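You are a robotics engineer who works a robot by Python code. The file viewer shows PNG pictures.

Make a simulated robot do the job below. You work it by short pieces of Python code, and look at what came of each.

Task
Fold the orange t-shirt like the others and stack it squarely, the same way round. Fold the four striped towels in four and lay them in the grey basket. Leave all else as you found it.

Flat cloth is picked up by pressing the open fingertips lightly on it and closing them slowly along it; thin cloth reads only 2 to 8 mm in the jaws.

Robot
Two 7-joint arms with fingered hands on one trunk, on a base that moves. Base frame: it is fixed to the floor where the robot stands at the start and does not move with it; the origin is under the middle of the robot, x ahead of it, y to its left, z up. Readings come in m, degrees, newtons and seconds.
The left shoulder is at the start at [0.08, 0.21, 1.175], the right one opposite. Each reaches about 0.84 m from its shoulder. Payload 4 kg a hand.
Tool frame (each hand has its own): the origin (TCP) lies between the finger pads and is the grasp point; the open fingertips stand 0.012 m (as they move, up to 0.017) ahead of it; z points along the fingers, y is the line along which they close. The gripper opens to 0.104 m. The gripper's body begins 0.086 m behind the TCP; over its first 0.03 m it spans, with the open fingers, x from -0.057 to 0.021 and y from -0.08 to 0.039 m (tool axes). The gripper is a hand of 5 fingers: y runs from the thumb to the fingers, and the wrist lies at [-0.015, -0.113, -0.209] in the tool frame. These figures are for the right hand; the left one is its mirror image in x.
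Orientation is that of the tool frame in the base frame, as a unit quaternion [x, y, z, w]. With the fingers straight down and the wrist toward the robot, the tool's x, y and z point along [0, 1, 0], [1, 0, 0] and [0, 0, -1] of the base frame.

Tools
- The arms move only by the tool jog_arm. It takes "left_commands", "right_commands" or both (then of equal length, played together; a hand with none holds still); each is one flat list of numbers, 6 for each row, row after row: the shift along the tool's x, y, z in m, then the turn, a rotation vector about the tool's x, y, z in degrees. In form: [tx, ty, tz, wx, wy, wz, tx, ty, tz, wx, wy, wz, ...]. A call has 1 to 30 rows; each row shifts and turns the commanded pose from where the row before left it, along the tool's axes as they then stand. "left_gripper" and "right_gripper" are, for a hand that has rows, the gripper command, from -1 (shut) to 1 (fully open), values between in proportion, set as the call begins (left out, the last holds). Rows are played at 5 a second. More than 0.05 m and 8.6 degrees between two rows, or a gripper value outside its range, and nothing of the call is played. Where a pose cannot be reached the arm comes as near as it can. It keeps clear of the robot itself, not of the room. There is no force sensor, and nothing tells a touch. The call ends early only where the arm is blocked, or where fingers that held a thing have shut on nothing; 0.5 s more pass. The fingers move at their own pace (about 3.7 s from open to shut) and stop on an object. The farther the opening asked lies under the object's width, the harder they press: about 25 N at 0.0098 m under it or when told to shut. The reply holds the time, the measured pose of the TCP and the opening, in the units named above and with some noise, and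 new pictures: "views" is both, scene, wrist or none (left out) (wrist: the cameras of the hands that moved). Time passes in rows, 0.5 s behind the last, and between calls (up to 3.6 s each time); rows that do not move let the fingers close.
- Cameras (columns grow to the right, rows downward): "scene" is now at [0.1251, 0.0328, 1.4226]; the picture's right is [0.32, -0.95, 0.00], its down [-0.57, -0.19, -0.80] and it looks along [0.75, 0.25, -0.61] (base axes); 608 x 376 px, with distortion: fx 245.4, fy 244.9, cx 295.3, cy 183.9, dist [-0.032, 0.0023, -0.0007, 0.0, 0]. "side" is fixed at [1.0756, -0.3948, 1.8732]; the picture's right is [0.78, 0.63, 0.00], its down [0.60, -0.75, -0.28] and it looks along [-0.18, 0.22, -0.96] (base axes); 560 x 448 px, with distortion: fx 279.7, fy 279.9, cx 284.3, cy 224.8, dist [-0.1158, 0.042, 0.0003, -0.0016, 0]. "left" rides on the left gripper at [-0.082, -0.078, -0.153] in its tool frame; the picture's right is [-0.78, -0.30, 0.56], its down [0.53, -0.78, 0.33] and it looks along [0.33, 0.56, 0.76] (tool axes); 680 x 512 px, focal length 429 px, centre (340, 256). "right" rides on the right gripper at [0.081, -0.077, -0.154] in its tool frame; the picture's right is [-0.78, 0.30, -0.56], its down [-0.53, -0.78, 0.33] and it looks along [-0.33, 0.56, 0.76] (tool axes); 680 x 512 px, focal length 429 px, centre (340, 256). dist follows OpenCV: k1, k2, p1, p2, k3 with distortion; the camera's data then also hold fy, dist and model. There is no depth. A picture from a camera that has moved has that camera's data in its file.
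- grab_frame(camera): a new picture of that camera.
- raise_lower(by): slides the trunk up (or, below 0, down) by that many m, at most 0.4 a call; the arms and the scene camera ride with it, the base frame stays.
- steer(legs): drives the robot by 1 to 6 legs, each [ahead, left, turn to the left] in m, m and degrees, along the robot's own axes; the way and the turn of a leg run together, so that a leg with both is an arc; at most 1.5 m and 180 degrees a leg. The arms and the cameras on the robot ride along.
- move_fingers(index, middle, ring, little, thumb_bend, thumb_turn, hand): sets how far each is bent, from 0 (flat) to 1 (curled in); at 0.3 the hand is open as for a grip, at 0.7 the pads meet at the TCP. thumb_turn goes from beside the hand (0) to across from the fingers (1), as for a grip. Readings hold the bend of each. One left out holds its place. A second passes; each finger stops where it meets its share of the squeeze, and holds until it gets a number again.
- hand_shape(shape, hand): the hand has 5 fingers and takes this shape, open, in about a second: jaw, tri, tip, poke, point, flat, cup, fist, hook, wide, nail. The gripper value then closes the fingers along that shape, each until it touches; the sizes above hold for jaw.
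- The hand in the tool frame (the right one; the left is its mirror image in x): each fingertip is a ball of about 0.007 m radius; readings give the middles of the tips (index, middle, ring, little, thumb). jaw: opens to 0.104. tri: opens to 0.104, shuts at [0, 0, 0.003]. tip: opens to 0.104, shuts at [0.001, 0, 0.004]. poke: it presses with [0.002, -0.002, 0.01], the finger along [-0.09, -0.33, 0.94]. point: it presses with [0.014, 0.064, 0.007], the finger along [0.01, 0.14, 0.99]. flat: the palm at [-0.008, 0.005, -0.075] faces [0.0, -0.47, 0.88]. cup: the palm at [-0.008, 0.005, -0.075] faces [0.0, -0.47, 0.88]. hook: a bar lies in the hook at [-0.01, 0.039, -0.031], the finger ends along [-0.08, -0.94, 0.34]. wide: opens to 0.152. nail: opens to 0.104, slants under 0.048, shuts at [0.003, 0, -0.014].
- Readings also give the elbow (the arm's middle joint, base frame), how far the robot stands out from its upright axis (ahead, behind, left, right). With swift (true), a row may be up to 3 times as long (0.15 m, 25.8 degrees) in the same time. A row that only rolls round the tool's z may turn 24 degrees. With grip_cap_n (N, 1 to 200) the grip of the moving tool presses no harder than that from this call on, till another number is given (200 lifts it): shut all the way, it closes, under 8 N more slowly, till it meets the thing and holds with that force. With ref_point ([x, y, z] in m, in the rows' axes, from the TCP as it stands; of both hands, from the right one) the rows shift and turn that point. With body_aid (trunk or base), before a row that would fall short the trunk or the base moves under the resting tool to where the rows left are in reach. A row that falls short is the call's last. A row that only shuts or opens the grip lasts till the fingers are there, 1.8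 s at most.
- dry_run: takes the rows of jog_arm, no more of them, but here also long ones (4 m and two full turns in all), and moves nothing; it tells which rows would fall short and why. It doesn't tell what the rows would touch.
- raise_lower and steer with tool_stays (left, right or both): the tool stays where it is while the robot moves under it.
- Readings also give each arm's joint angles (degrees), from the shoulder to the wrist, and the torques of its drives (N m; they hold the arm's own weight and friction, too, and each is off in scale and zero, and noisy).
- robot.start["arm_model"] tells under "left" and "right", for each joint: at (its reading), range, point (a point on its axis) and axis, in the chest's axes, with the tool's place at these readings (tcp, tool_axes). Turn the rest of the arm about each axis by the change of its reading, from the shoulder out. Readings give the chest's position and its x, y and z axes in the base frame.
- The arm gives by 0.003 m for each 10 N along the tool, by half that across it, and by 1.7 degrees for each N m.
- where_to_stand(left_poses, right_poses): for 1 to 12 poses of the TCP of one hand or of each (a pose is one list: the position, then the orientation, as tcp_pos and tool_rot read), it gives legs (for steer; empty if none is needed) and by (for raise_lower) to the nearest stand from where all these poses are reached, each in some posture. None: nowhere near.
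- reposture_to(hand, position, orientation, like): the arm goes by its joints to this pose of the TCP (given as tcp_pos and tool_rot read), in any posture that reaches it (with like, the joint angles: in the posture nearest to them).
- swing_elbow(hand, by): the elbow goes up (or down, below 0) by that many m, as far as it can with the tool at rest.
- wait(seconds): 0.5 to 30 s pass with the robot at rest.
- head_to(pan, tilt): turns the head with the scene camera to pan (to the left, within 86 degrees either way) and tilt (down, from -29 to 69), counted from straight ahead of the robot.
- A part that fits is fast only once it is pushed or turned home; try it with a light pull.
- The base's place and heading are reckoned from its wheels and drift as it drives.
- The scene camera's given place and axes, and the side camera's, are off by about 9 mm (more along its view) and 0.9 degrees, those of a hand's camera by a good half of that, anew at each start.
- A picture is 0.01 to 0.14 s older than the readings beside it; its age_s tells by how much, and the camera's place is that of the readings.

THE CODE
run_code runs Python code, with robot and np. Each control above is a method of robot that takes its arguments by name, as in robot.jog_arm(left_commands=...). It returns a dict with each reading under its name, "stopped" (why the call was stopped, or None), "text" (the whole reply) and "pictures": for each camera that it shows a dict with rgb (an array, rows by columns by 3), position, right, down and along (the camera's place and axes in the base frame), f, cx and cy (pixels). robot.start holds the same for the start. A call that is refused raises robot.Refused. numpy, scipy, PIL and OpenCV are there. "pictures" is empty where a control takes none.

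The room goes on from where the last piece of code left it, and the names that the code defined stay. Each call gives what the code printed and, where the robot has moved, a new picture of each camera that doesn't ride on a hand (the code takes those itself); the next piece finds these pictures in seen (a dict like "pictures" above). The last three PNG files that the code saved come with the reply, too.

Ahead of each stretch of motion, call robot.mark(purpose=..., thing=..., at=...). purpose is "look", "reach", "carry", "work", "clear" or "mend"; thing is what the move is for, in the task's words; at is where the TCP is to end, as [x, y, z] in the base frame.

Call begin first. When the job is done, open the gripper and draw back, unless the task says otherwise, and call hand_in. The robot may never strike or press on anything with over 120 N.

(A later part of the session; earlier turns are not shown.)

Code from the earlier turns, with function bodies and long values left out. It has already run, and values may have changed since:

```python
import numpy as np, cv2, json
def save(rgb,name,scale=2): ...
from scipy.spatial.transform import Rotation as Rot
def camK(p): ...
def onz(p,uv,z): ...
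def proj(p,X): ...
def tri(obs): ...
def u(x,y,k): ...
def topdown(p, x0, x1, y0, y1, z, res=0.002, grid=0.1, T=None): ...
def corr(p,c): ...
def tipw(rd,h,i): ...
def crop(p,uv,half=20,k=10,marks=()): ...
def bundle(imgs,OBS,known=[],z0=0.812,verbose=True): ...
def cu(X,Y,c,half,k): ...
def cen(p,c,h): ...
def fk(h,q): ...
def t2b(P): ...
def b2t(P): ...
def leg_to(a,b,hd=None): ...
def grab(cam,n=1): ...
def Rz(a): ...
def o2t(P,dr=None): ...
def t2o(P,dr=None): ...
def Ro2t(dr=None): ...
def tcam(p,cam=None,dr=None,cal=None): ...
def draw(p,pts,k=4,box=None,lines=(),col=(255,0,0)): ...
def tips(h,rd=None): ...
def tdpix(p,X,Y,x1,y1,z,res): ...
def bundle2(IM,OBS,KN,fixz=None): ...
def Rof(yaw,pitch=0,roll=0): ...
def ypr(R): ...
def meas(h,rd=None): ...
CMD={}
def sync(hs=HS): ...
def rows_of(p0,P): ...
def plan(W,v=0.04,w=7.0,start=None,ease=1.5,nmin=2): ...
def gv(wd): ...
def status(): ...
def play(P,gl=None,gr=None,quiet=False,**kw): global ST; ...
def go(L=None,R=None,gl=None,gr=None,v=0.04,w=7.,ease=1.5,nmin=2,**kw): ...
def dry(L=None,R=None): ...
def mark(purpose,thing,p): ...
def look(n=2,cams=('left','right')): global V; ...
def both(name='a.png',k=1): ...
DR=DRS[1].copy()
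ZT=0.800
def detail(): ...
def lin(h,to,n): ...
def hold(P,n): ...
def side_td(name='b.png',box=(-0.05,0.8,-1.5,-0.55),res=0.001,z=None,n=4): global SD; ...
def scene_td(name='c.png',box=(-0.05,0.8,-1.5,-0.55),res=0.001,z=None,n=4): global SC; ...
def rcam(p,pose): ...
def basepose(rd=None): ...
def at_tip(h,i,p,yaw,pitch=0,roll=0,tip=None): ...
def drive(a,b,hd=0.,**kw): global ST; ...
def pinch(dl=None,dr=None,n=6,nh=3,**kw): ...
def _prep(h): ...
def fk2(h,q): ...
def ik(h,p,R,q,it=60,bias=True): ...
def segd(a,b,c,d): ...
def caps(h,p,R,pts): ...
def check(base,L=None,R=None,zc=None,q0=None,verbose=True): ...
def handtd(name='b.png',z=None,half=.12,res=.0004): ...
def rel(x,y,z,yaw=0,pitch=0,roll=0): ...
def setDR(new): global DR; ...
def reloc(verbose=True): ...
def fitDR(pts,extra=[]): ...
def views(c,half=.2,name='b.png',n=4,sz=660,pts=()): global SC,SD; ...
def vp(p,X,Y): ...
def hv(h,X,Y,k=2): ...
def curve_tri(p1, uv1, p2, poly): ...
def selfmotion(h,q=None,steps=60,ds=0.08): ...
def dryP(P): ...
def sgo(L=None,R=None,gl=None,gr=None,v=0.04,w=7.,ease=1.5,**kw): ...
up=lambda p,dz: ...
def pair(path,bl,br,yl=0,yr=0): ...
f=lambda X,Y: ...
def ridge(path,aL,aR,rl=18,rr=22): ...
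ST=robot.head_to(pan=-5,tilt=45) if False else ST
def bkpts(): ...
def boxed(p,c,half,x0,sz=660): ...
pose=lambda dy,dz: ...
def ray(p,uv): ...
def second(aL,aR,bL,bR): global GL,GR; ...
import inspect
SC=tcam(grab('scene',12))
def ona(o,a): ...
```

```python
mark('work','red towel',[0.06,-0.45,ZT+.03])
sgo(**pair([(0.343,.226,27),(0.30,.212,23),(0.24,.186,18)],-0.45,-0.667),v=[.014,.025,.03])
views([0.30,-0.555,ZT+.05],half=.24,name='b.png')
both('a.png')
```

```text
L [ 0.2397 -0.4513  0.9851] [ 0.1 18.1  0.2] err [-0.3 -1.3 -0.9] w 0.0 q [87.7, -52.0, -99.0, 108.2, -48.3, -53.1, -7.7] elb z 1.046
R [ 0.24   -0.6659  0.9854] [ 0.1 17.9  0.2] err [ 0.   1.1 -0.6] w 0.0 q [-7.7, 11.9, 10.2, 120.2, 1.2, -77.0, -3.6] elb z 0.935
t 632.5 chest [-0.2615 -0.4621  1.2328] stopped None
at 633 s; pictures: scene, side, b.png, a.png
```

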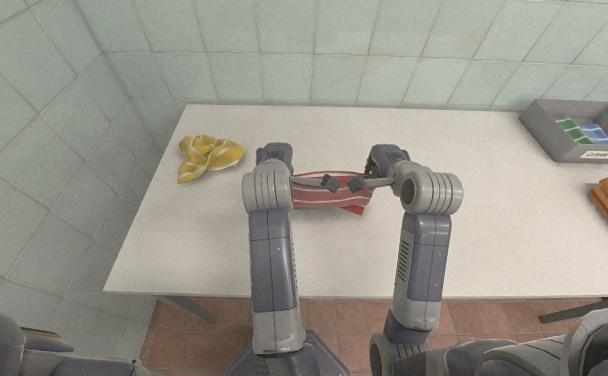

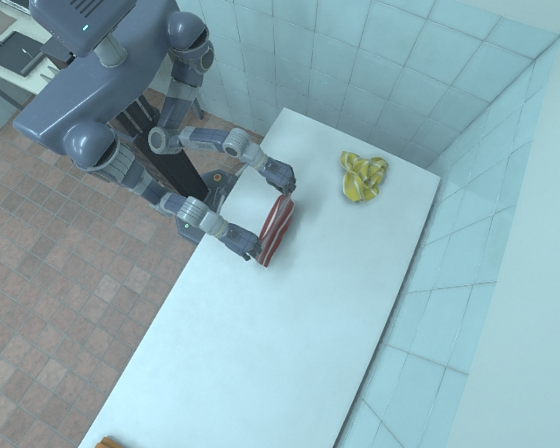

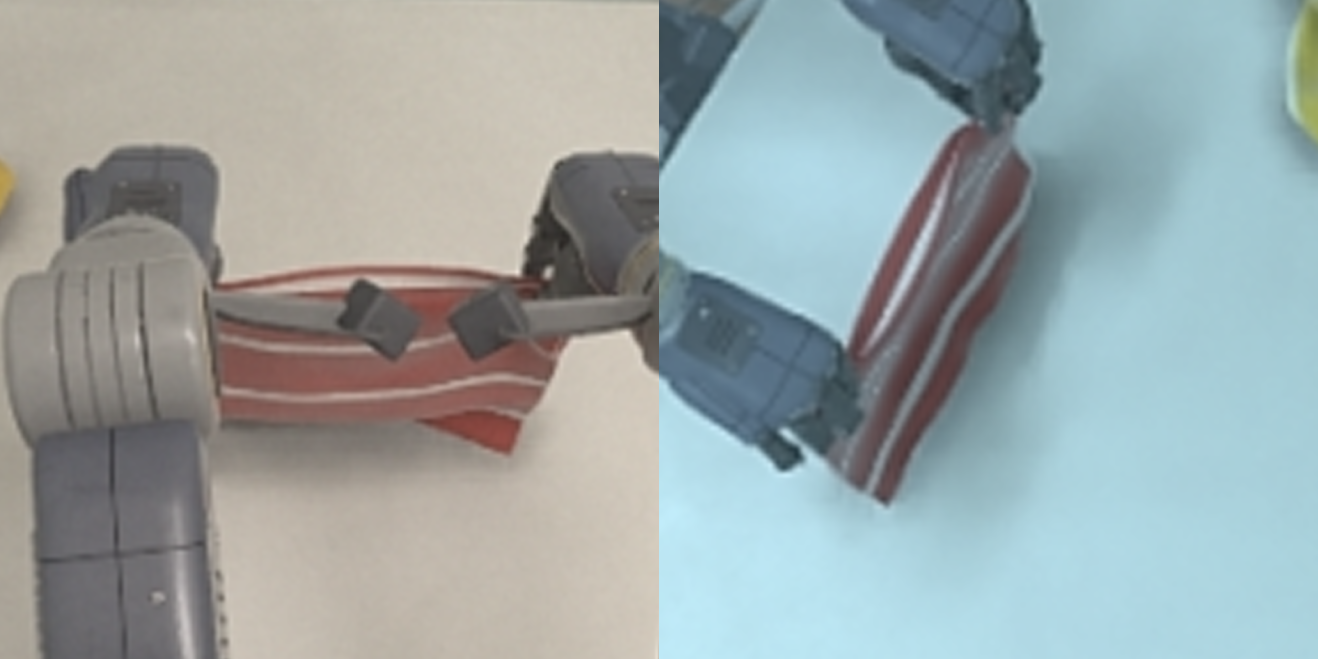

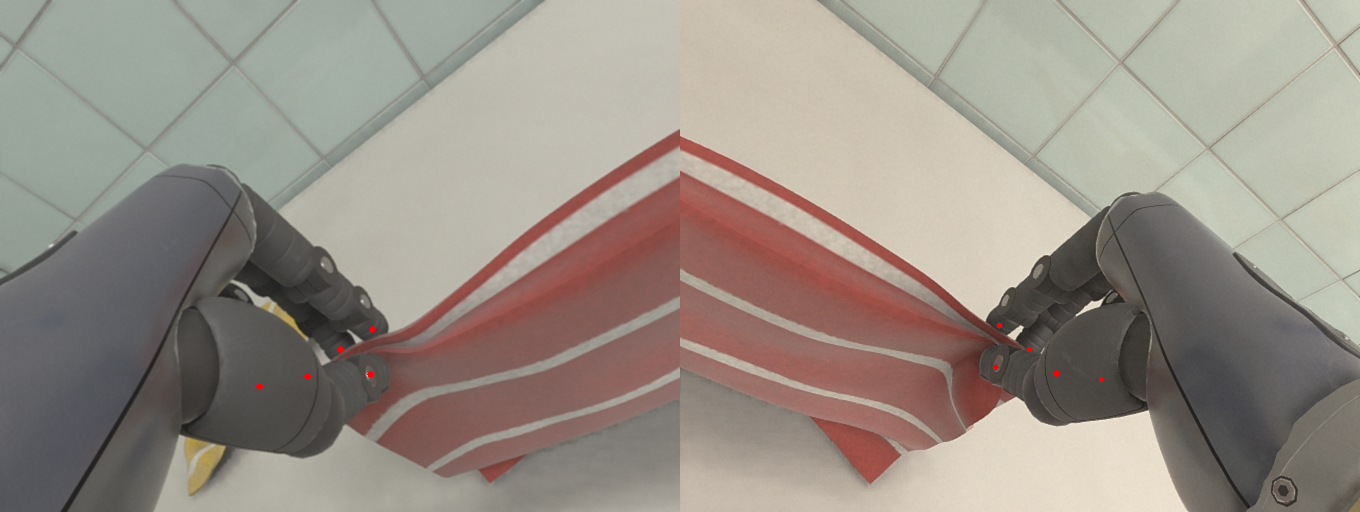

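```python
p=tcam(grab('side',2))
for uv,z in [((62,68),0.75),((40,88),0.75),((5,108),0.75),((62,68),0.0),((40,88),0.0),((10,120),0.0)]:
    C,v=ray(p,uv); print(uv,z,(C+v*(z-C[2])/v[2]).round(2))
save(cv2.resize(p['rgb'][:220,:260],None,fx=4,fy=4,interpolation=cv2.INTER_CUBIC),'b.png',1)
print([l for l in ST['text'].split('\n') if 'stands' in l or 'behind' in l])
# reach test in present base frame: offsets as if base were at a=-0.50
d=0.50-0.2615
W=pair([(-0.075+d,.186,10),(-0.065+d,.10,3),(-0.04+d,.045,0),(0.0+d,.035,0),(0.04+d,.035,7),(0.04+d,.08,7)],-0.45,-0.667)
print(dryP(plan({'left':W['L'],'right':W['R']},.03)))
```

```text
(62, 68) 0.75 [-1.23 -0.25  0.75]
(40, 88) 0.75 [-1.25 -0.41  0.75]
(5, 108) 0.75 [-1.32 -0.59  0.75]
(62, 68) 0.0 [-2.32  0.1   0.  ]
(40, 88) 0.0 [-2.35 -0.16  0.  ]
(10, 120) 0.0 [-2.35 -0.54 -0.  ]
['stands out: [0.54, 0.27, 0.29, 0.28]']
True
at 633 s; pictures: scene, side, b.png
```

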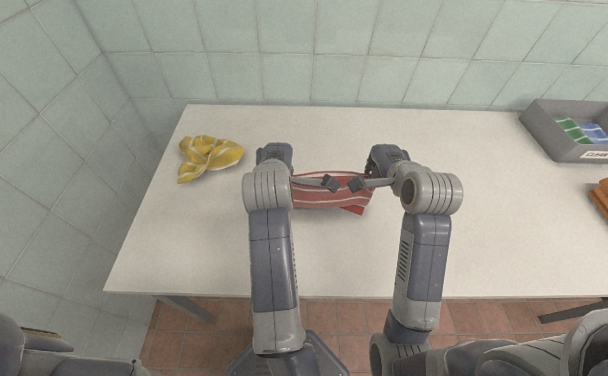

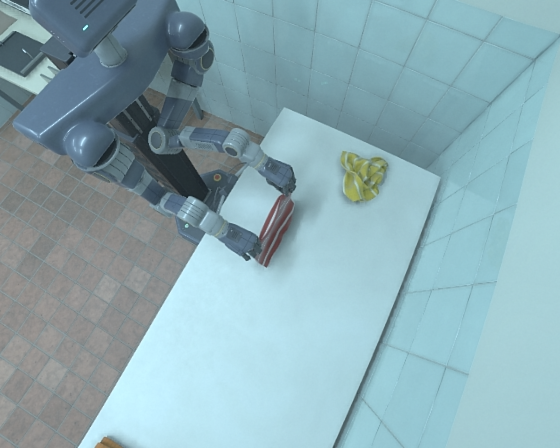

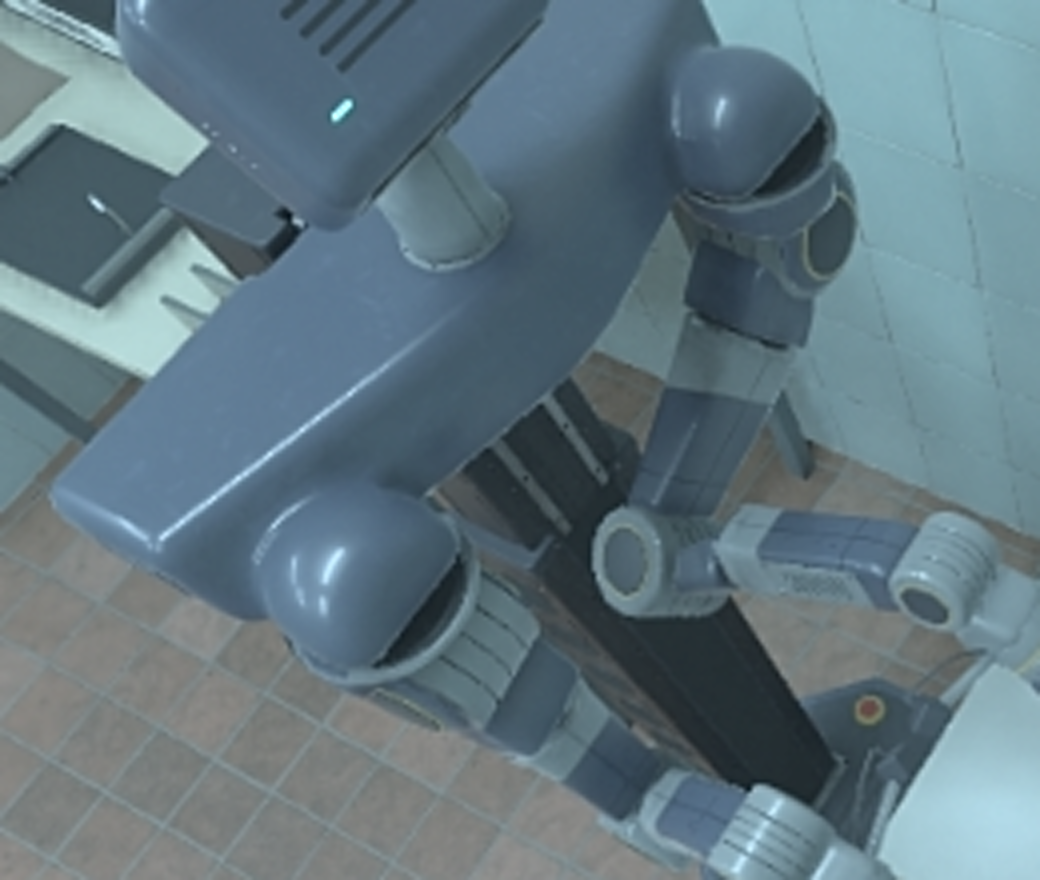

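```python
mark('mend','red towel',[-0.06,-0.45,ZT+.08])
drive(-0.50,-0.462,0)
bl,br=CMD['left'][1],CMD['right'][1]
print(CMD)
```

```text
base [-0.4949 -0.4598 -0.011 ] None
L [ 0.0075 -0.4489  0.9854] [ 0.1 18.1  0.2] err [0. 0. 0.] w 0.0 q [87.8, -52.0, -99.0, 108.2, -48.3, -53.2, -7.8] elb z 1.046
R [ 0.0077 -0.6636  0.9854] [ 0.1 17.9  0.2] err [0. 0. 0.] w 0.0 q [-7.7, 12.0, 10.2, 120.2, 1.2, -77.0, -3.6] elb z 0.935
t 635.6 chest [-0.4941 -0.4594  1.2327] stopped None
{'left': array([ 0.0075, -0.4489,  0.9854,  0.0698, 18.0694,  0.1565]), 'right': array([ 0.0077, -0.6636,  0.9854,  0.0675, 17.9101,  0.1725])}
at 636 s; pictures: scene, side
```

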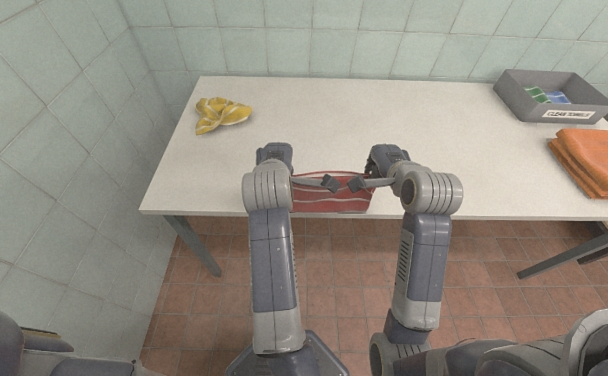

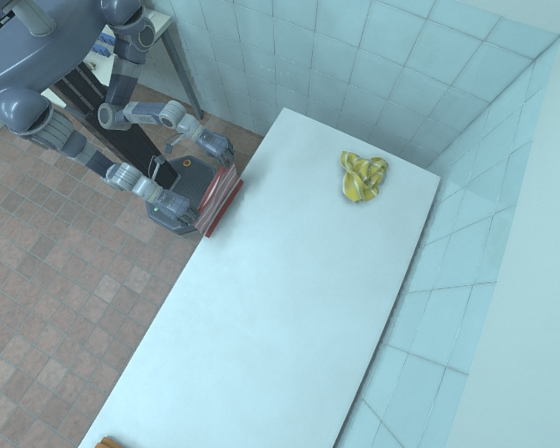

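```python
bl,br=-0.447,-0.666
sgo(**pair([(-0.07,.186,10),(-0.065,.11,4),(-0.035,.05,0),(0.0,.036,0)],bl,br),v=[.025,.025,.025,.02])
views([0.0,-0.555,ZT],half=.24,name='b.png')
both('a.png')
```

```text
L [ 0.     -0.4472  0.8364] [ 0. -0.  0.] err [ 0.  -0.2  0.4] w 0.0 q [96.0, -46.5, -92.0, 89.7, -43.5, -54.2, -4.8] elb z 1.026
R [-0.0004 -0.6663  0.8359] [ 0.2  0.2 -0.1] err [-0.4 -0.3 -0.1] w 0.0 q [-7.2, 8.2, 9.9, 100.0, 0.7, -70.9, -3.7] elb z 0.933
t 640.0 chest [-0.4938 -0.4593  1.233 ] stopped None
at 644 s; pictures: scene, side, b.png, a.png
```

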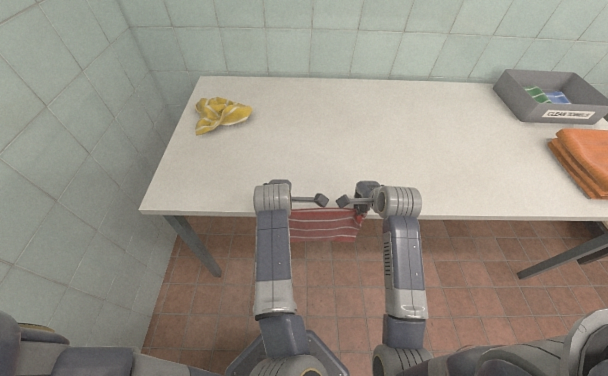

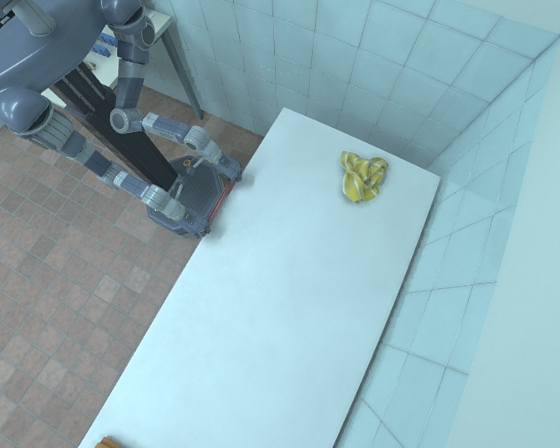

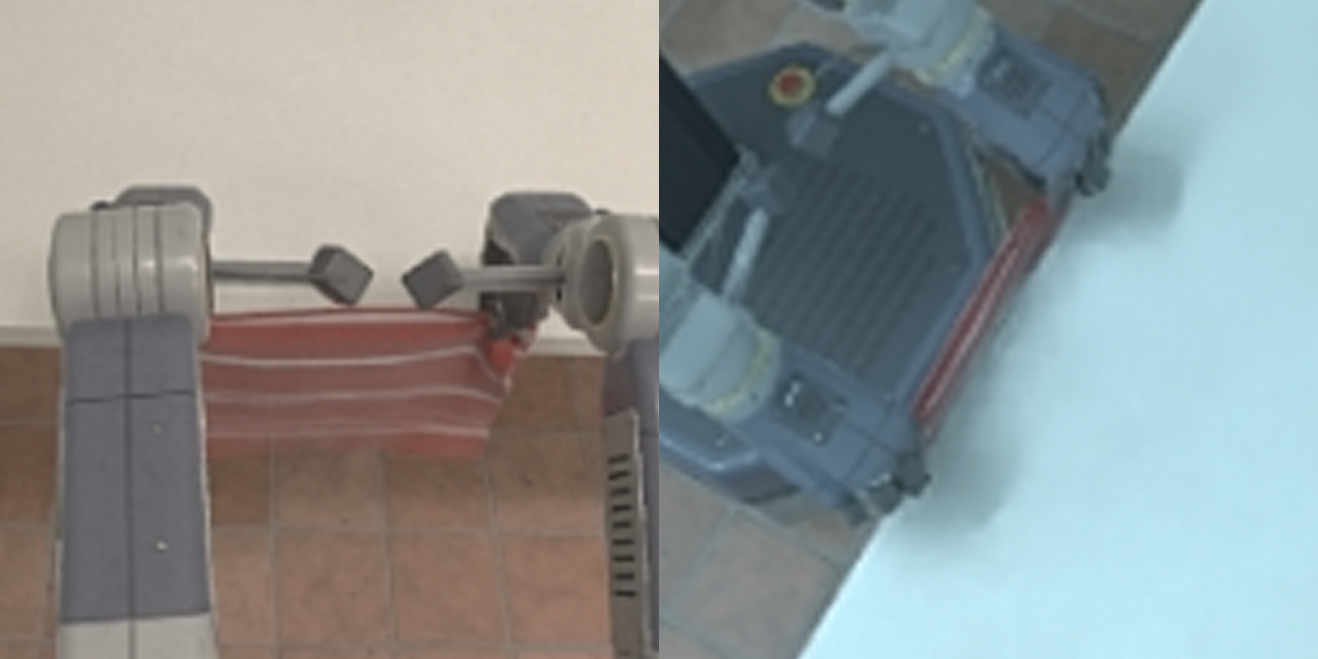

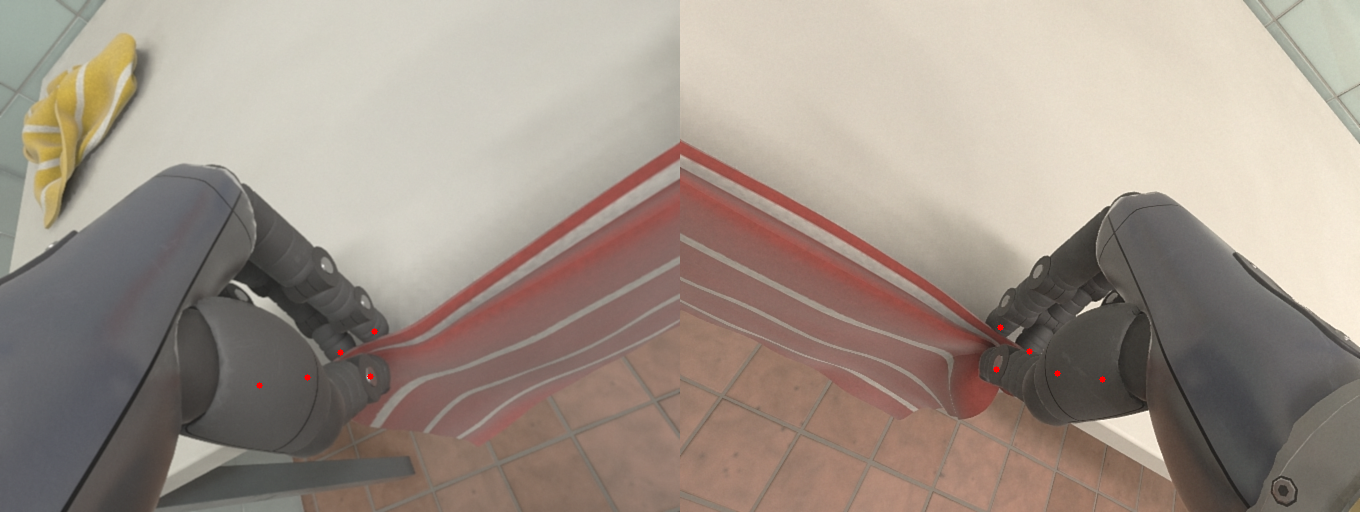

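```python
mark('work','red towel',[0.27,-0.447,ZT+.036])
drive(-0.225,-0.462,0)
views([0.17,-0.555,ZT],half=.24,name='b.png')
both('a.png')
```

```text
base [-0.2281 -0.4585  0.0012] None
L [ 0.2652 -0.443   0.8366] [ 0.6 -0.   0. ] err [0. 0. 0.] w 0.0 q [95.9, -46.5, -91.9, 89.8, -43.5, -54.2, -4.8] elb z 1.026
R [ 0.2669 -0.6619  0.8362] [ 0.8  0.2 -0.1] err [0. 0. 0.] w 0.0 q [-7.2, 8.2, 9.8, 100.1, 0.7, -70.9, -3.6] elb z 0.933
t 646.3 chest [-0.2283 -0.4603  1.233 ] stopped None
at 646 s; pictures: scene, side, b.png, a.png
```

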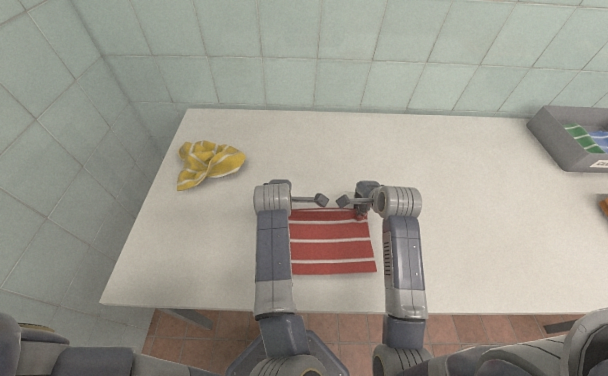

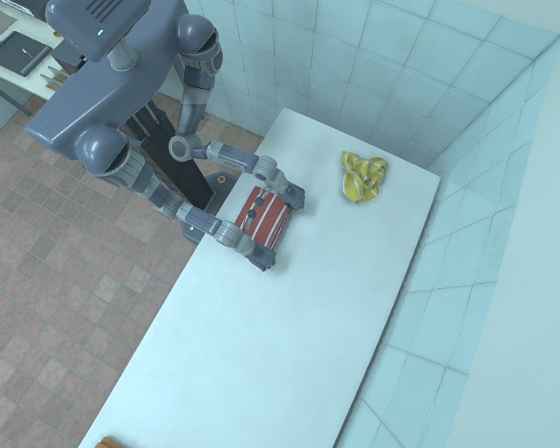

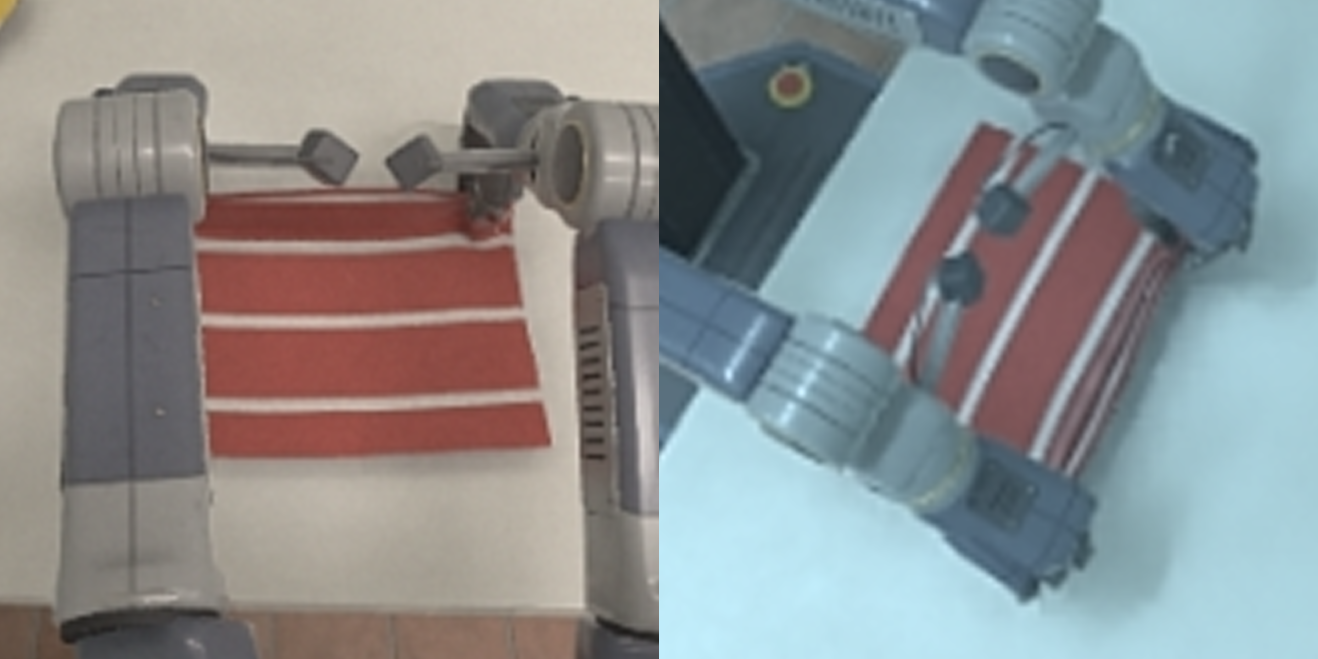

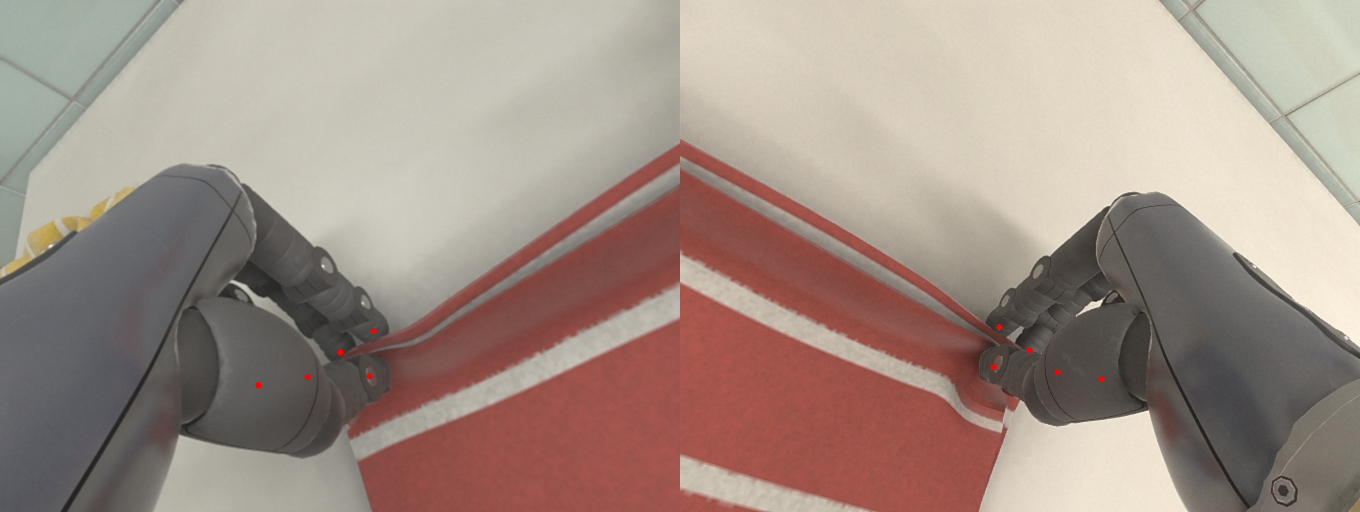

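```python
bl,br=CMD['left'][1],CMD['right'][1]
mark('clear','red towel',[0.305,bl,ZT+.08])
sgo(**pair([(0.285,.03,2),(0.308,.03,5)],bl,br,.7,.7),gl=.05,gr=.05,v=.006,quiet=True)
sgo(**pair([(0.30,.085,5)],bl,br,.7,.7),v=.02)
views([0.19,-0.555,ZT],half=.24,name='b.png')
both('a.png')
```

```text
L [ 0.2995 -0.4438  0.8847] [0.5 4.9 0.2] err [-0.5 -0.8 -0.3] w 0.0505 q [100.7, -50.6, -97.2, 90.5, -45.5, -54.1, -7.5] elb z 1.041
R [ 0.3001 -0.6617  0.8849] [0.8 4.7 0.2] err [ 0.1  0.2 -0.1] w 0.0498 q [-6.5, 14.7, 9.7, 101.0, 0.6, -73.8, -4.3] elb z 0.938
t 649.9 chest [-0.228  -0.4603  1.233 ] stopped None
at 650 s; pictures: scene, side, b.png, a.png
```

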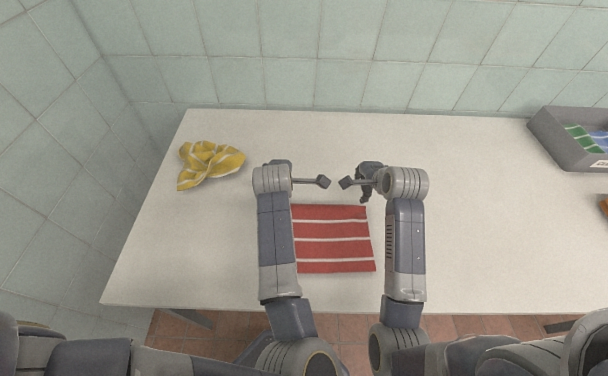

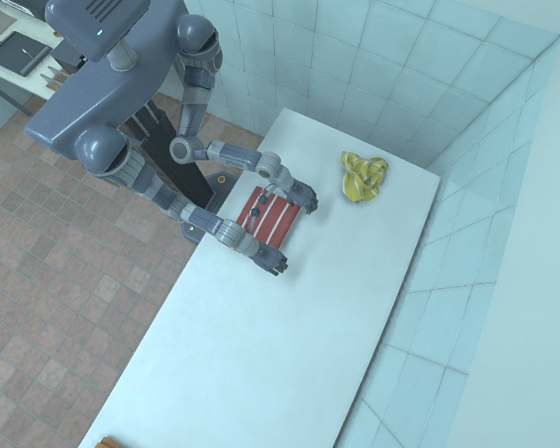

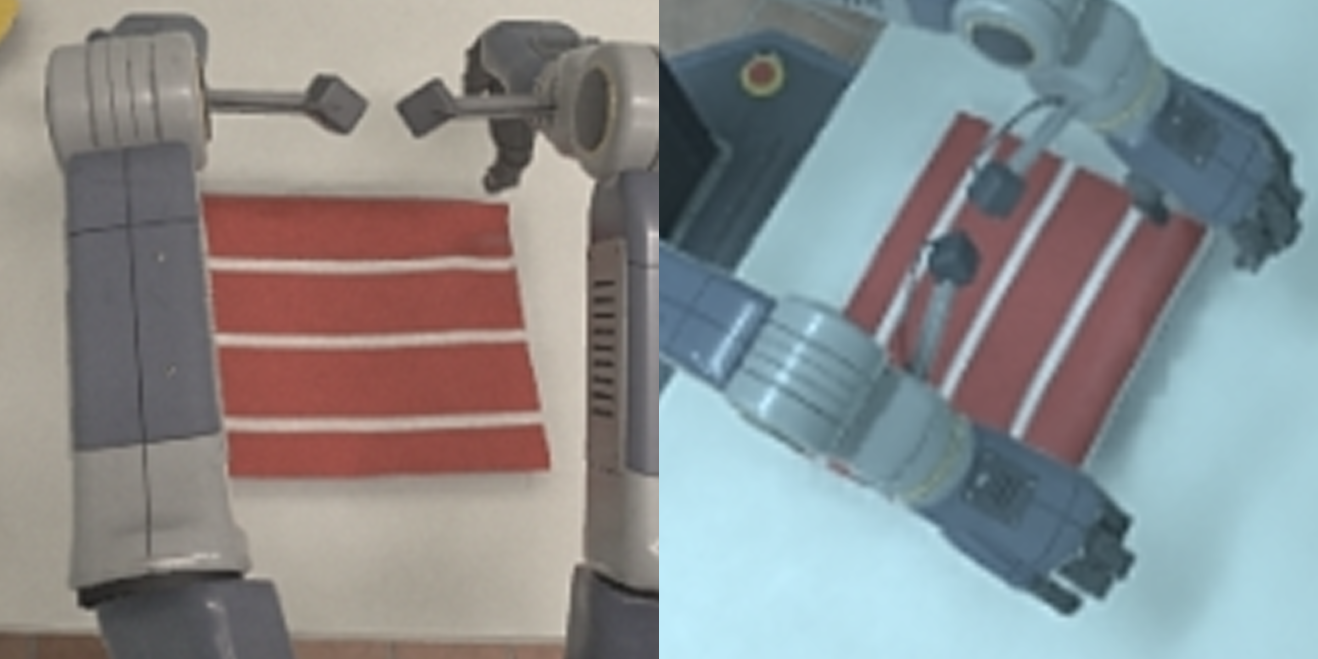

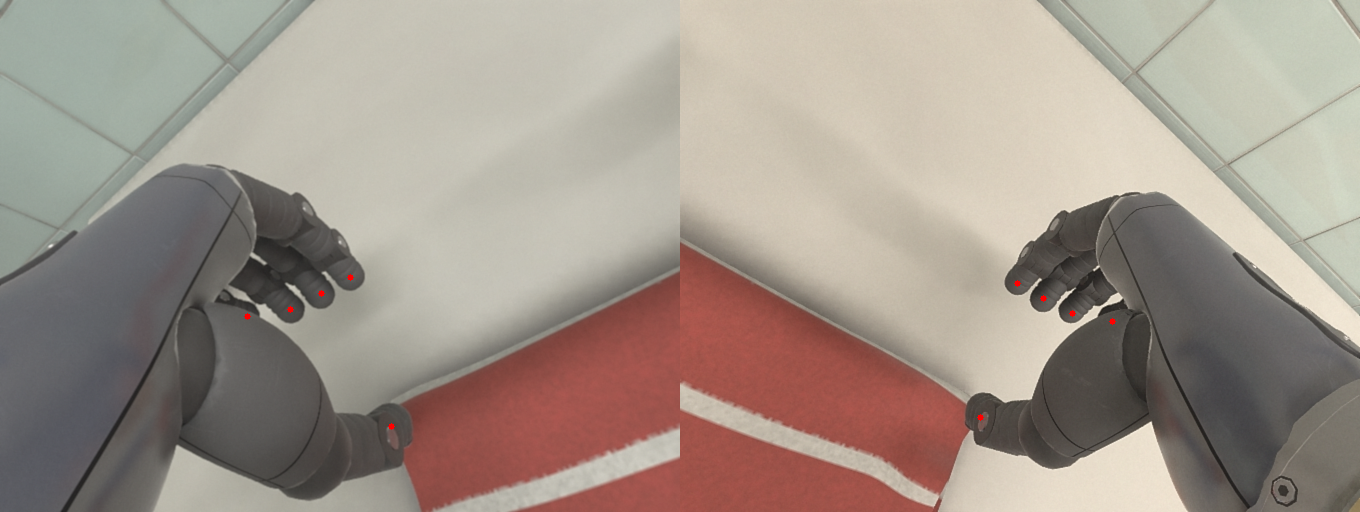

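```python
SD=tcam(grab('side',6)); SC=tcam(grab('scene',6))
im=topdown(SD,0.0,0.40,-0.78,-0.33,ZT+.006,res=0.0007)
im2=topdown(SC,0.0,0.40,-0.78,-0.33,ZT+.006,res=0.0007)
save(np.hstack([im,im2]),'b.png',1)
handtd('a.png',z=ZT+.006,half=.14,res=.0005)
print(DR)
```

```text
[ 0.0028 -0.0052  0.0074]
at 650 s; pictures: b.png, a.png
```

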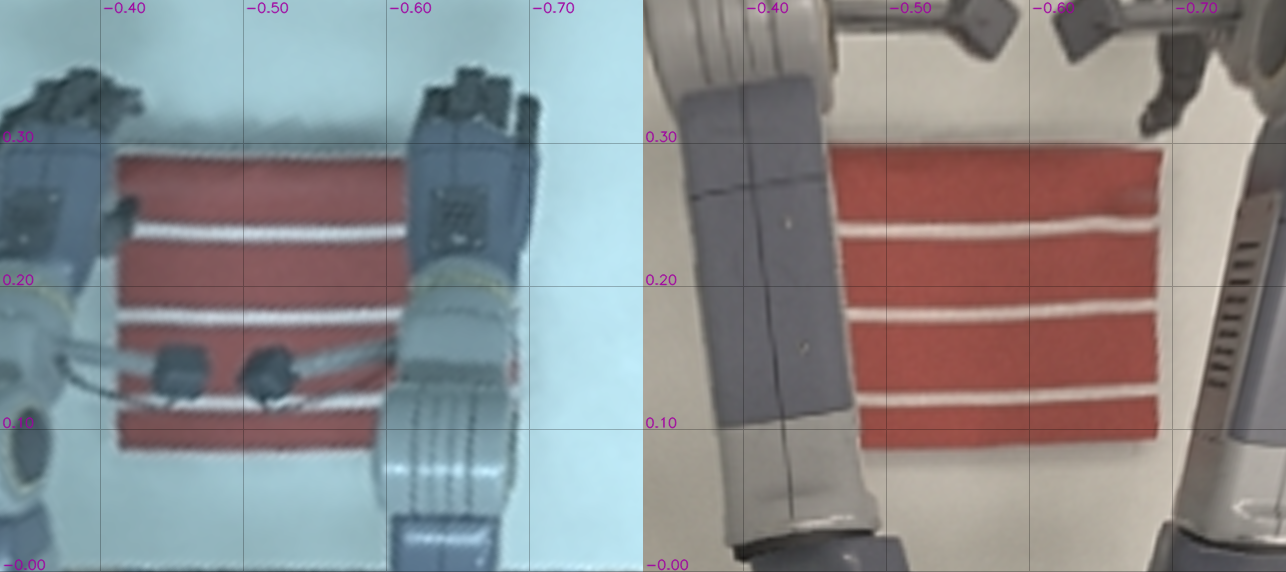

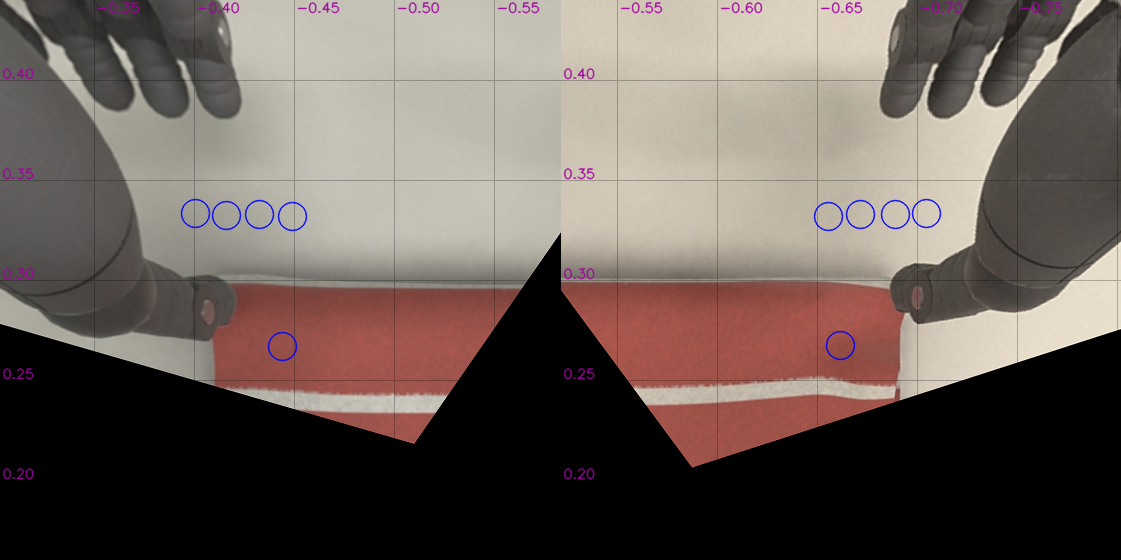

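```python
aL,aR,bL,bR=0.139,0.256,-0.5465,-0.5515
GL=[aL,bL,ZT+.013,-90,3,8]; GR=[aR,bR,ZT+.013,90,3,-8]
PL=[aL+.01,-0.455,ZT+.10,-55,0,4]
bp=basepose()*[1,1,57.3]
for q0l in ([40,60,-100,100,30,-60,40],[10,10,-10,110,0,-65,0],[-60,-30,60,110,0,-60,0]):
    q0={'left':np.radians(q0l),'right':np.radians(ST['right_joint angles'])}
    q=check(bp,L=[PL],R=[CMD['right']],q0=q0); print(np.degrees(q['left']).round(0))
    q=check(bp,L=[[aL-.005,bL+.05,ZT+.08,-70,2,6],[aL-.005,bL+.022,ZT+.07,-80,3,7],GL],R=[[0.285,-0.64,ZT+.085,40,0,-3],[aR-.007,bR-.025,ZT+.07,80,3,-7],GR],q0=q); print({h:np.degrees(q[h]).round(0) for h in q})
```

```text
0 l err 0.000 lim j4  32 d 0.29 elbz 0.99 body 0.20 | r err 0.000 lim j6  42 d 0.35 elbz 0.94 body 0.28 | gap 0.087
[ 44.  37. -90. 115.  32. -73.   6.]
0 l err 0.000 lim j4  37 d 0.31 elbz 0.96 body 0.21 | r err 0.000 lim j6  30 d 0.38 elbz 0.95 body 0.31 | gap 0.087
1 l err 0.000 lim j6  41 d 0.34 elbz 0.95 body 0.23 | r err 0.000 lim j6  30 d 0.40 elbz 0.96 body 0.33 | gap 0.034
2 l err 0.000 lim j6  46 d 0.39 elbz 0.94 body 0.28 | r err 0.000 lim j6  37 d 0.45 elbz 0.97 body 0.38 | gap 0.027
{'left': array([  8.,  15., -49.,  91.,  37., -69., -53.]), 'right': array([ 35.,  31., -53.,  76.,  61., -78., -79.])}
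0 l err 0.000 lim j6  28 d 0.29 elbz 0.93 body 0.20 | r err 0.000 lim j6  42 d 0.35 elbz 0.94 body 0.28 | gap 0.087
[ -4.   8. -24. 115.  16. -87. -24.]
0 l err 0.000 lim j6  34 d 0.31 elbz 0.93 body 0.21 | r err 0.000 lim j6  30 d 0.38 elbz 0.95 body 0.31 | gap 0.087
1 l err 0.000 lim j6  36 d 0.34 elbz 0.94 body 0.23 | r err 0.000 lim j6  30 d 0.40 elbz 0.96 body 0.33 | gap 0.034
2 l err 0.000 lim j6  44 d 0.39 elbz 0.94 body 0.28 | r err 0.000 lim j6  37 d 0.45 elbz 0.97 body 0.38 | gap 0.027
{'left': array([ -4.,  12., -34.,  91.,  35., -71., -56.]), 'right': array([ 35.,  31., -53.,  76.,  61., -78., -79.])}
0 l err 0.000 lim j6  27 d 0.29 elbz 0.93 body 0.20 | r err 0.000 lim j6  42 d 0.35 elbz 0.94 body 0.28 | gap 0.087
[-26.   7.   1. 115.  14. -88. -27.]
0 l err 0.000 lim j6  33 d 0.31 elbz 0.93 body 0.21 | r err 0.000 lim j6  30 d 0.38 elbz 0.95 body 0.31 | gap 0.087
1 l err 0.000 lim j6  36 d 0.34 elbz 0.94 body 0.23 | r err 0.000 lim j6  30 d 0.40 elbz 0.96 body 0.33 | gap 0.034
2 l err 0.000 lim j6  44 d 0.39 elbz 0.94 body 0.28 | r err 0.000 lim j6  37 d 0.45 elbz 0.97 body 0.38 | gap 0.027
{'left': array([ -5.,  12., -32.,  91.,  34., -71., -57.]), 'right': array([ 35.,  31., -53.,  76.,  61., -78., -79.])}
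at 650 s; pictures: none, as the robot has not moved
```

```python
def jpath(h,q1,n=11):
    base=basepose(); Rb=Rz(base[2]); o=np.array([base[0],base[1],ST['chest position'][2]])
    q0=np.radians(ST[h+'_joint angles']); oh='right' if h=='left' else 'left'
    po,Ro,ptso,_=fk2(oh,np.radians(ST[oh+'_joint angles'])); co=caps(oh,po,Ro,ptso)
    for s in np.linspace(0,1,n):
        pp,RR,pts,_=fk2(h,q0+(q1-q0)*s); c=caps(h,pp,RR,pts)
        print(round(s,1),(Rb@pp+o-[0,0,ZT]).round(3),ypr(Rb@RR).round(0),'gap %.3f'%min(segd(a,b,c_,d)-r1-r2 for a,b,r1 in c for c_,d,r2 in co))
for q0l in ([20,22,-60,115,25,-80,-10],[44,37,-90,115,32,-73,6]):
    q=check(bp,L=[PL],q0={'left':np.radians(q0l),'right':np.zeros(7)})['left']; print(np.degrees(q).round(0)); jpath('left',q)
```

```text
0 l err 0.000 lim j6  29 d 0.29 elbz 0.93 body 0.20 | 
[ 12.   9. -41. 115.  18. -86. -22.]
0.0 [ 0.298 -0.443  0.087] [0. 5. 0.] gap 0.007
0.1 [ 0.244 -0.456  0.041] [-5. -1. -0.] gap 0.029
0.2 [ 0.196 -0.455  0.006] [-9. -5. -0.] gap 0.074
0.3 [ 0.16  -0.444 -0.016] [-14.  -9.  -0.] gap 0.099
0.4 [ 0.136 -0.429 -0.028] [-18. -11.   0.] gap 0.113
0.5 [ 0.124 -0.414 -0.029] [-23. -12.   1.] gap 0.127
0.6 [ 0.123 -0.404 -0.02 ] [-28. -11.   1.] gap 0.138
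0.7 [ 0.129 -0.402 -0.001] [-34. -10.   2.] gap 0.146
0.8 [ 0.139 -0.41   0.026] [-40.  -7.   2.] gap 0.149
0.9 [ 0.147 -0.428  0.06 ] [-47.  -4.   3.] gap 0.122
1.0 [ 0.149 -0.455  0.1  ] [-55.  -0.   4.] gap 0.088
0 l err 0.000 lim j4  32 d 0.29 elbz 0.97 body 0.20 | 
[ 43.  27. -83. 115.  28. -78.  -3.]
0.0 [ 0.298 -0.443  0.087] [0. 5. 0.] gap 0.007
0.1 [ 0.266 -0.448  0.056] [-3.  3. -0.] gap 0.022
0.2 [ 0.239 -0.446  0.034] [-7.  1. -0.] gap 0.051
0.3 [ 0.217 -0.44   0.019] [-11.   0.  -0.] gap 0.079
0.4 [ 0.201 -0.434  0.013] [-16.  -0.  -0.] gap 0.102
0.5 [ 0.19  -0.429  0.014] [-21.  -0.   0.] gap 0.120
0.6 [ 0.183 -0.426  0.022] [-26.  -0.   1.] gap 0.130
0.7 [ 0.177 -0.428  0.036] [-33.   0.   1.] gap 0.134
0.8 [ 0.17  -0.434  0.054] [-39.   0.   2.] gap 0.121
0.9 [ 0.161 -0.443  0.076] [-47.   0.   3.] gap 0.104
1.0 [ 0.149 -0.455  0.1  ] [-55.   0.   4.] gap 0.088
at 650 s; pictures: none, as the robot has not moved
```

```python
def repost(h,pose,like):
    global ST
    pos=t2o(np.array(pose[:3],float)); Rq=Rot.from_matrix(Ro2t().T@Rof(*pose[3:])).as_quat()
    ST=robot.reposture_to(hand=h,position=[float(x) for x in pos],orientation=[float(x) for x in Rq],like=[float(x) for x in like])
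    sync([h]); status(); print(ST['text'][:300])
PL=[aL+.015,-0.455,ZT+.13,-55,0,4]
mark('reach','red towel',GL)
try: repost('left',PL,[45,30,-87,115,30,-76,0])
except robot.Refused as e: print(e)
```

```text
L [ 0.1539 -0.4547  0.9303] [-54.9  -0.1   3.9] err [0. 0. 0.] w 0.0505 q [36.3, 33.8, -77.2, 117.1, 32.4, -82.5, 2.1] elb z 0.981
R [ 0.2999 -0.6617  0.8848] [0.8 4.7 0.1] err [-0.1  0.2 -0.2] w 0.0498 q [-6.4, 14.7, 9.7, 101.1, 0.7, -73.8, -4.5] elb z 0.938
t 653.3 chest [-0.228  -0.4593  1.2327] stopped None
clock: 653.3
left_tcp_pos: [0.7628, -0.1126, 0.9303]
left_tool_rot: [0.92, 0.39, 0.031, -0.014]
left_grip_width: 0.0505
left_shape: jaw
left_bend: [0.51, 0.51, 0.51, 0.51, 0.51, 1.0]
left_fingertips: [[-0.0057, 0.0319, 0.0042], [0.0107, 0.0331, 0.0038], [0.0273, 0.0333, 0.0004], [0.0428, 0.0351, -0.
at 653 s; pictures: scene, side
```

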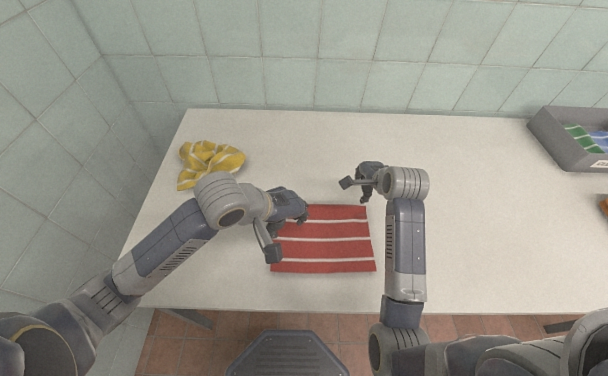

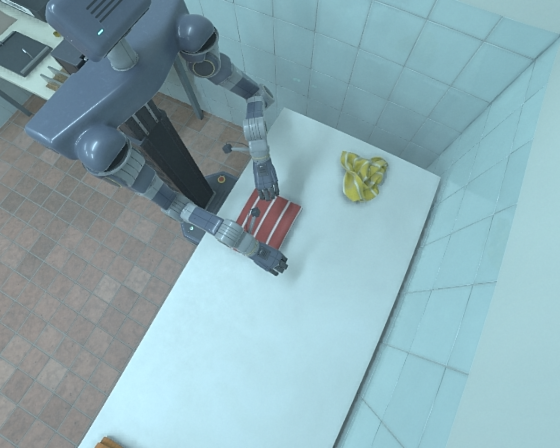

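```python
WL=[[aL+.005,bL+.06,ZT+.10,-68,2,6],[aL-.005,bL+.022,ZT+.07,-80,3,7],up(GL,.03),GL]
WR=[[0.285,-0.635,ZT+.085,40,3,-3],[aR-.007,bR-.025,ZT+.07,80,3,-7],up(GR,.03),GR]
check(bp,L=WL,R=WR)
sgo(L=WL,R=WR,gl=.06,gr=.06,v=[.03,.03,.025,.01])
both('a.png')
print([(t-[0,0,ZT]).round(3) for t in tips('left')]); print([(t-[0,0,ZT]).round(3) for t in tips('right')])
```

```text
0 l err 0.000 lim j4  35 d 0.30 elbz 0.96 body 0.21 | r err 0.000 lim j6  32 d 0.37 elbz 0.94 body 0.31 | gap 0.085
1 l err 0.000 lim j6  40 d 0.34 elbz 0.94 body 0.23 | r err 0.000 lim j6  29 d 0.40 elbz 0.96 body 0.33 | gap 0.034
2 l err 0.000 lim j6  43 d 0.38 elbz 0.94 body 0.26 | r err 0.000 lim j6  36 d 0.43 elbz 0.98 body 0.36 | gap 0.027
3 l err 0.000 lim j6  45 d 0.39 elbz 0.94 body 0.28 | r err 0.000 lim j6  38 d 0.45 elbz 0.97 body 0.38 | gap 0.027
L [ 0.1382 -0.547   0.8167] [-90.    2.9   8.3] err [-0.8 -0.5  3.7] w 0.0592 q [26.5, 34.0, -86.0, 91.8, 48.8, -55.6, -35.7] elb z 0.984
R [ 0.2555 -0.551   0.8174] [89.9  2.6 -8.4] err [-0.5  0.5  4.4] w 0.0585 q [0.7, 22.8, 0.3, 77.3, 39.6, -91.6, -89.2] elb z 0.949
t 657.3 chest [-0.2302 -0.459   1.2334] stopped None
[array([ 0.133, -0.584,  0.014]), array([ 0.15 , -0.584,  0.016]), array([ 0.165, -0.583,  0.022]), array([ 0.179, -0.586,  0.036]), array([ 0.139, -0.509,  0.012])]
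[array([ 0.25 , -0.514,  0.014]), array([ 0.267, -0.514,  0.017]), array([ 0.282, -0.513,  0.023]), array([ 0.296, -0.513,  0.037]), array([ 0.258, -0.589,  0.013])]
at 657 s; pictures: scene, side, a.png
```

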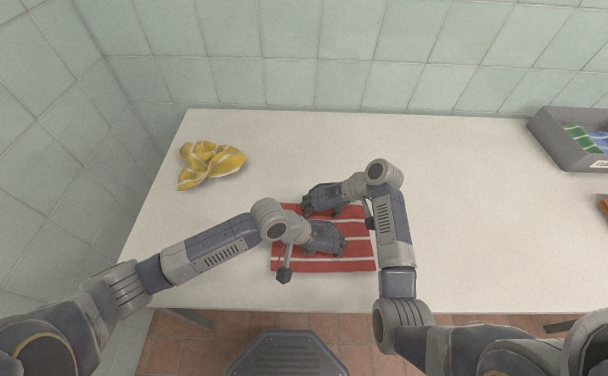

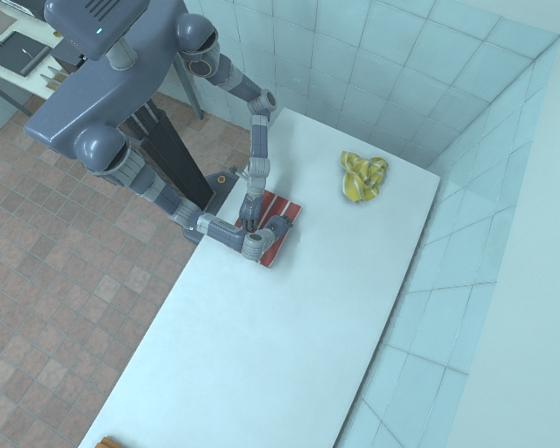

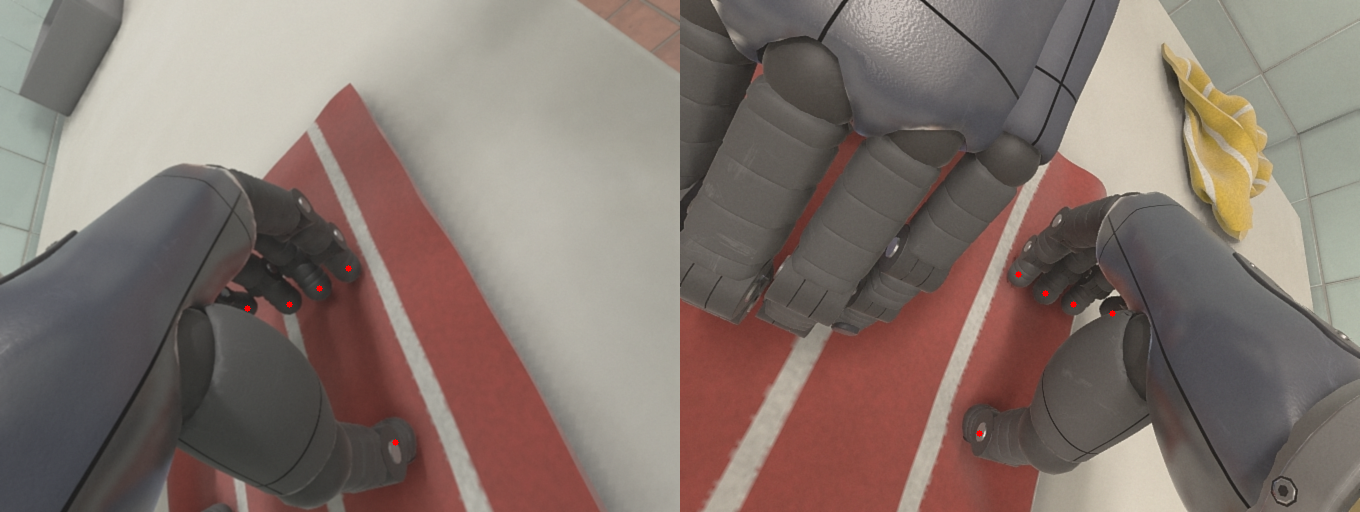

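```python
mark('work','red towel',up(GL,.05))
pinch(0,0,n=9,nh=2,quiet=True)
go(L=[up(CMD['left'],.05)],R=[up(CMD['right'],.05)],v=.015)
both('a.png'); views([0.19,-0.55,ZT+.02],half=.22,name='b.png')
```

```text
L [ 0.1393 -0.5468  0.8631] [-90.2   3.1   8. ] err [ 0.3 -0.3  0.1] w 0.0 q [24.7, 37.6, -82.1, 97.9, 50.2, -61.9, -30.9] elb z 0.994
R [ 0.2556 -0.5514  0.8632] [90.   3.  -8.1] err [-0.4  0.1  0.2] w 0.0 q [0.8, 25.3, 0.4, 83.2, 40.4, -98.2, -83.8] elb z 0.953
t 663.7 chest [-0.2277 -0.4596  1.2331] stopped None
at 664 s; pictures: scene, side, a.png, b.png
```

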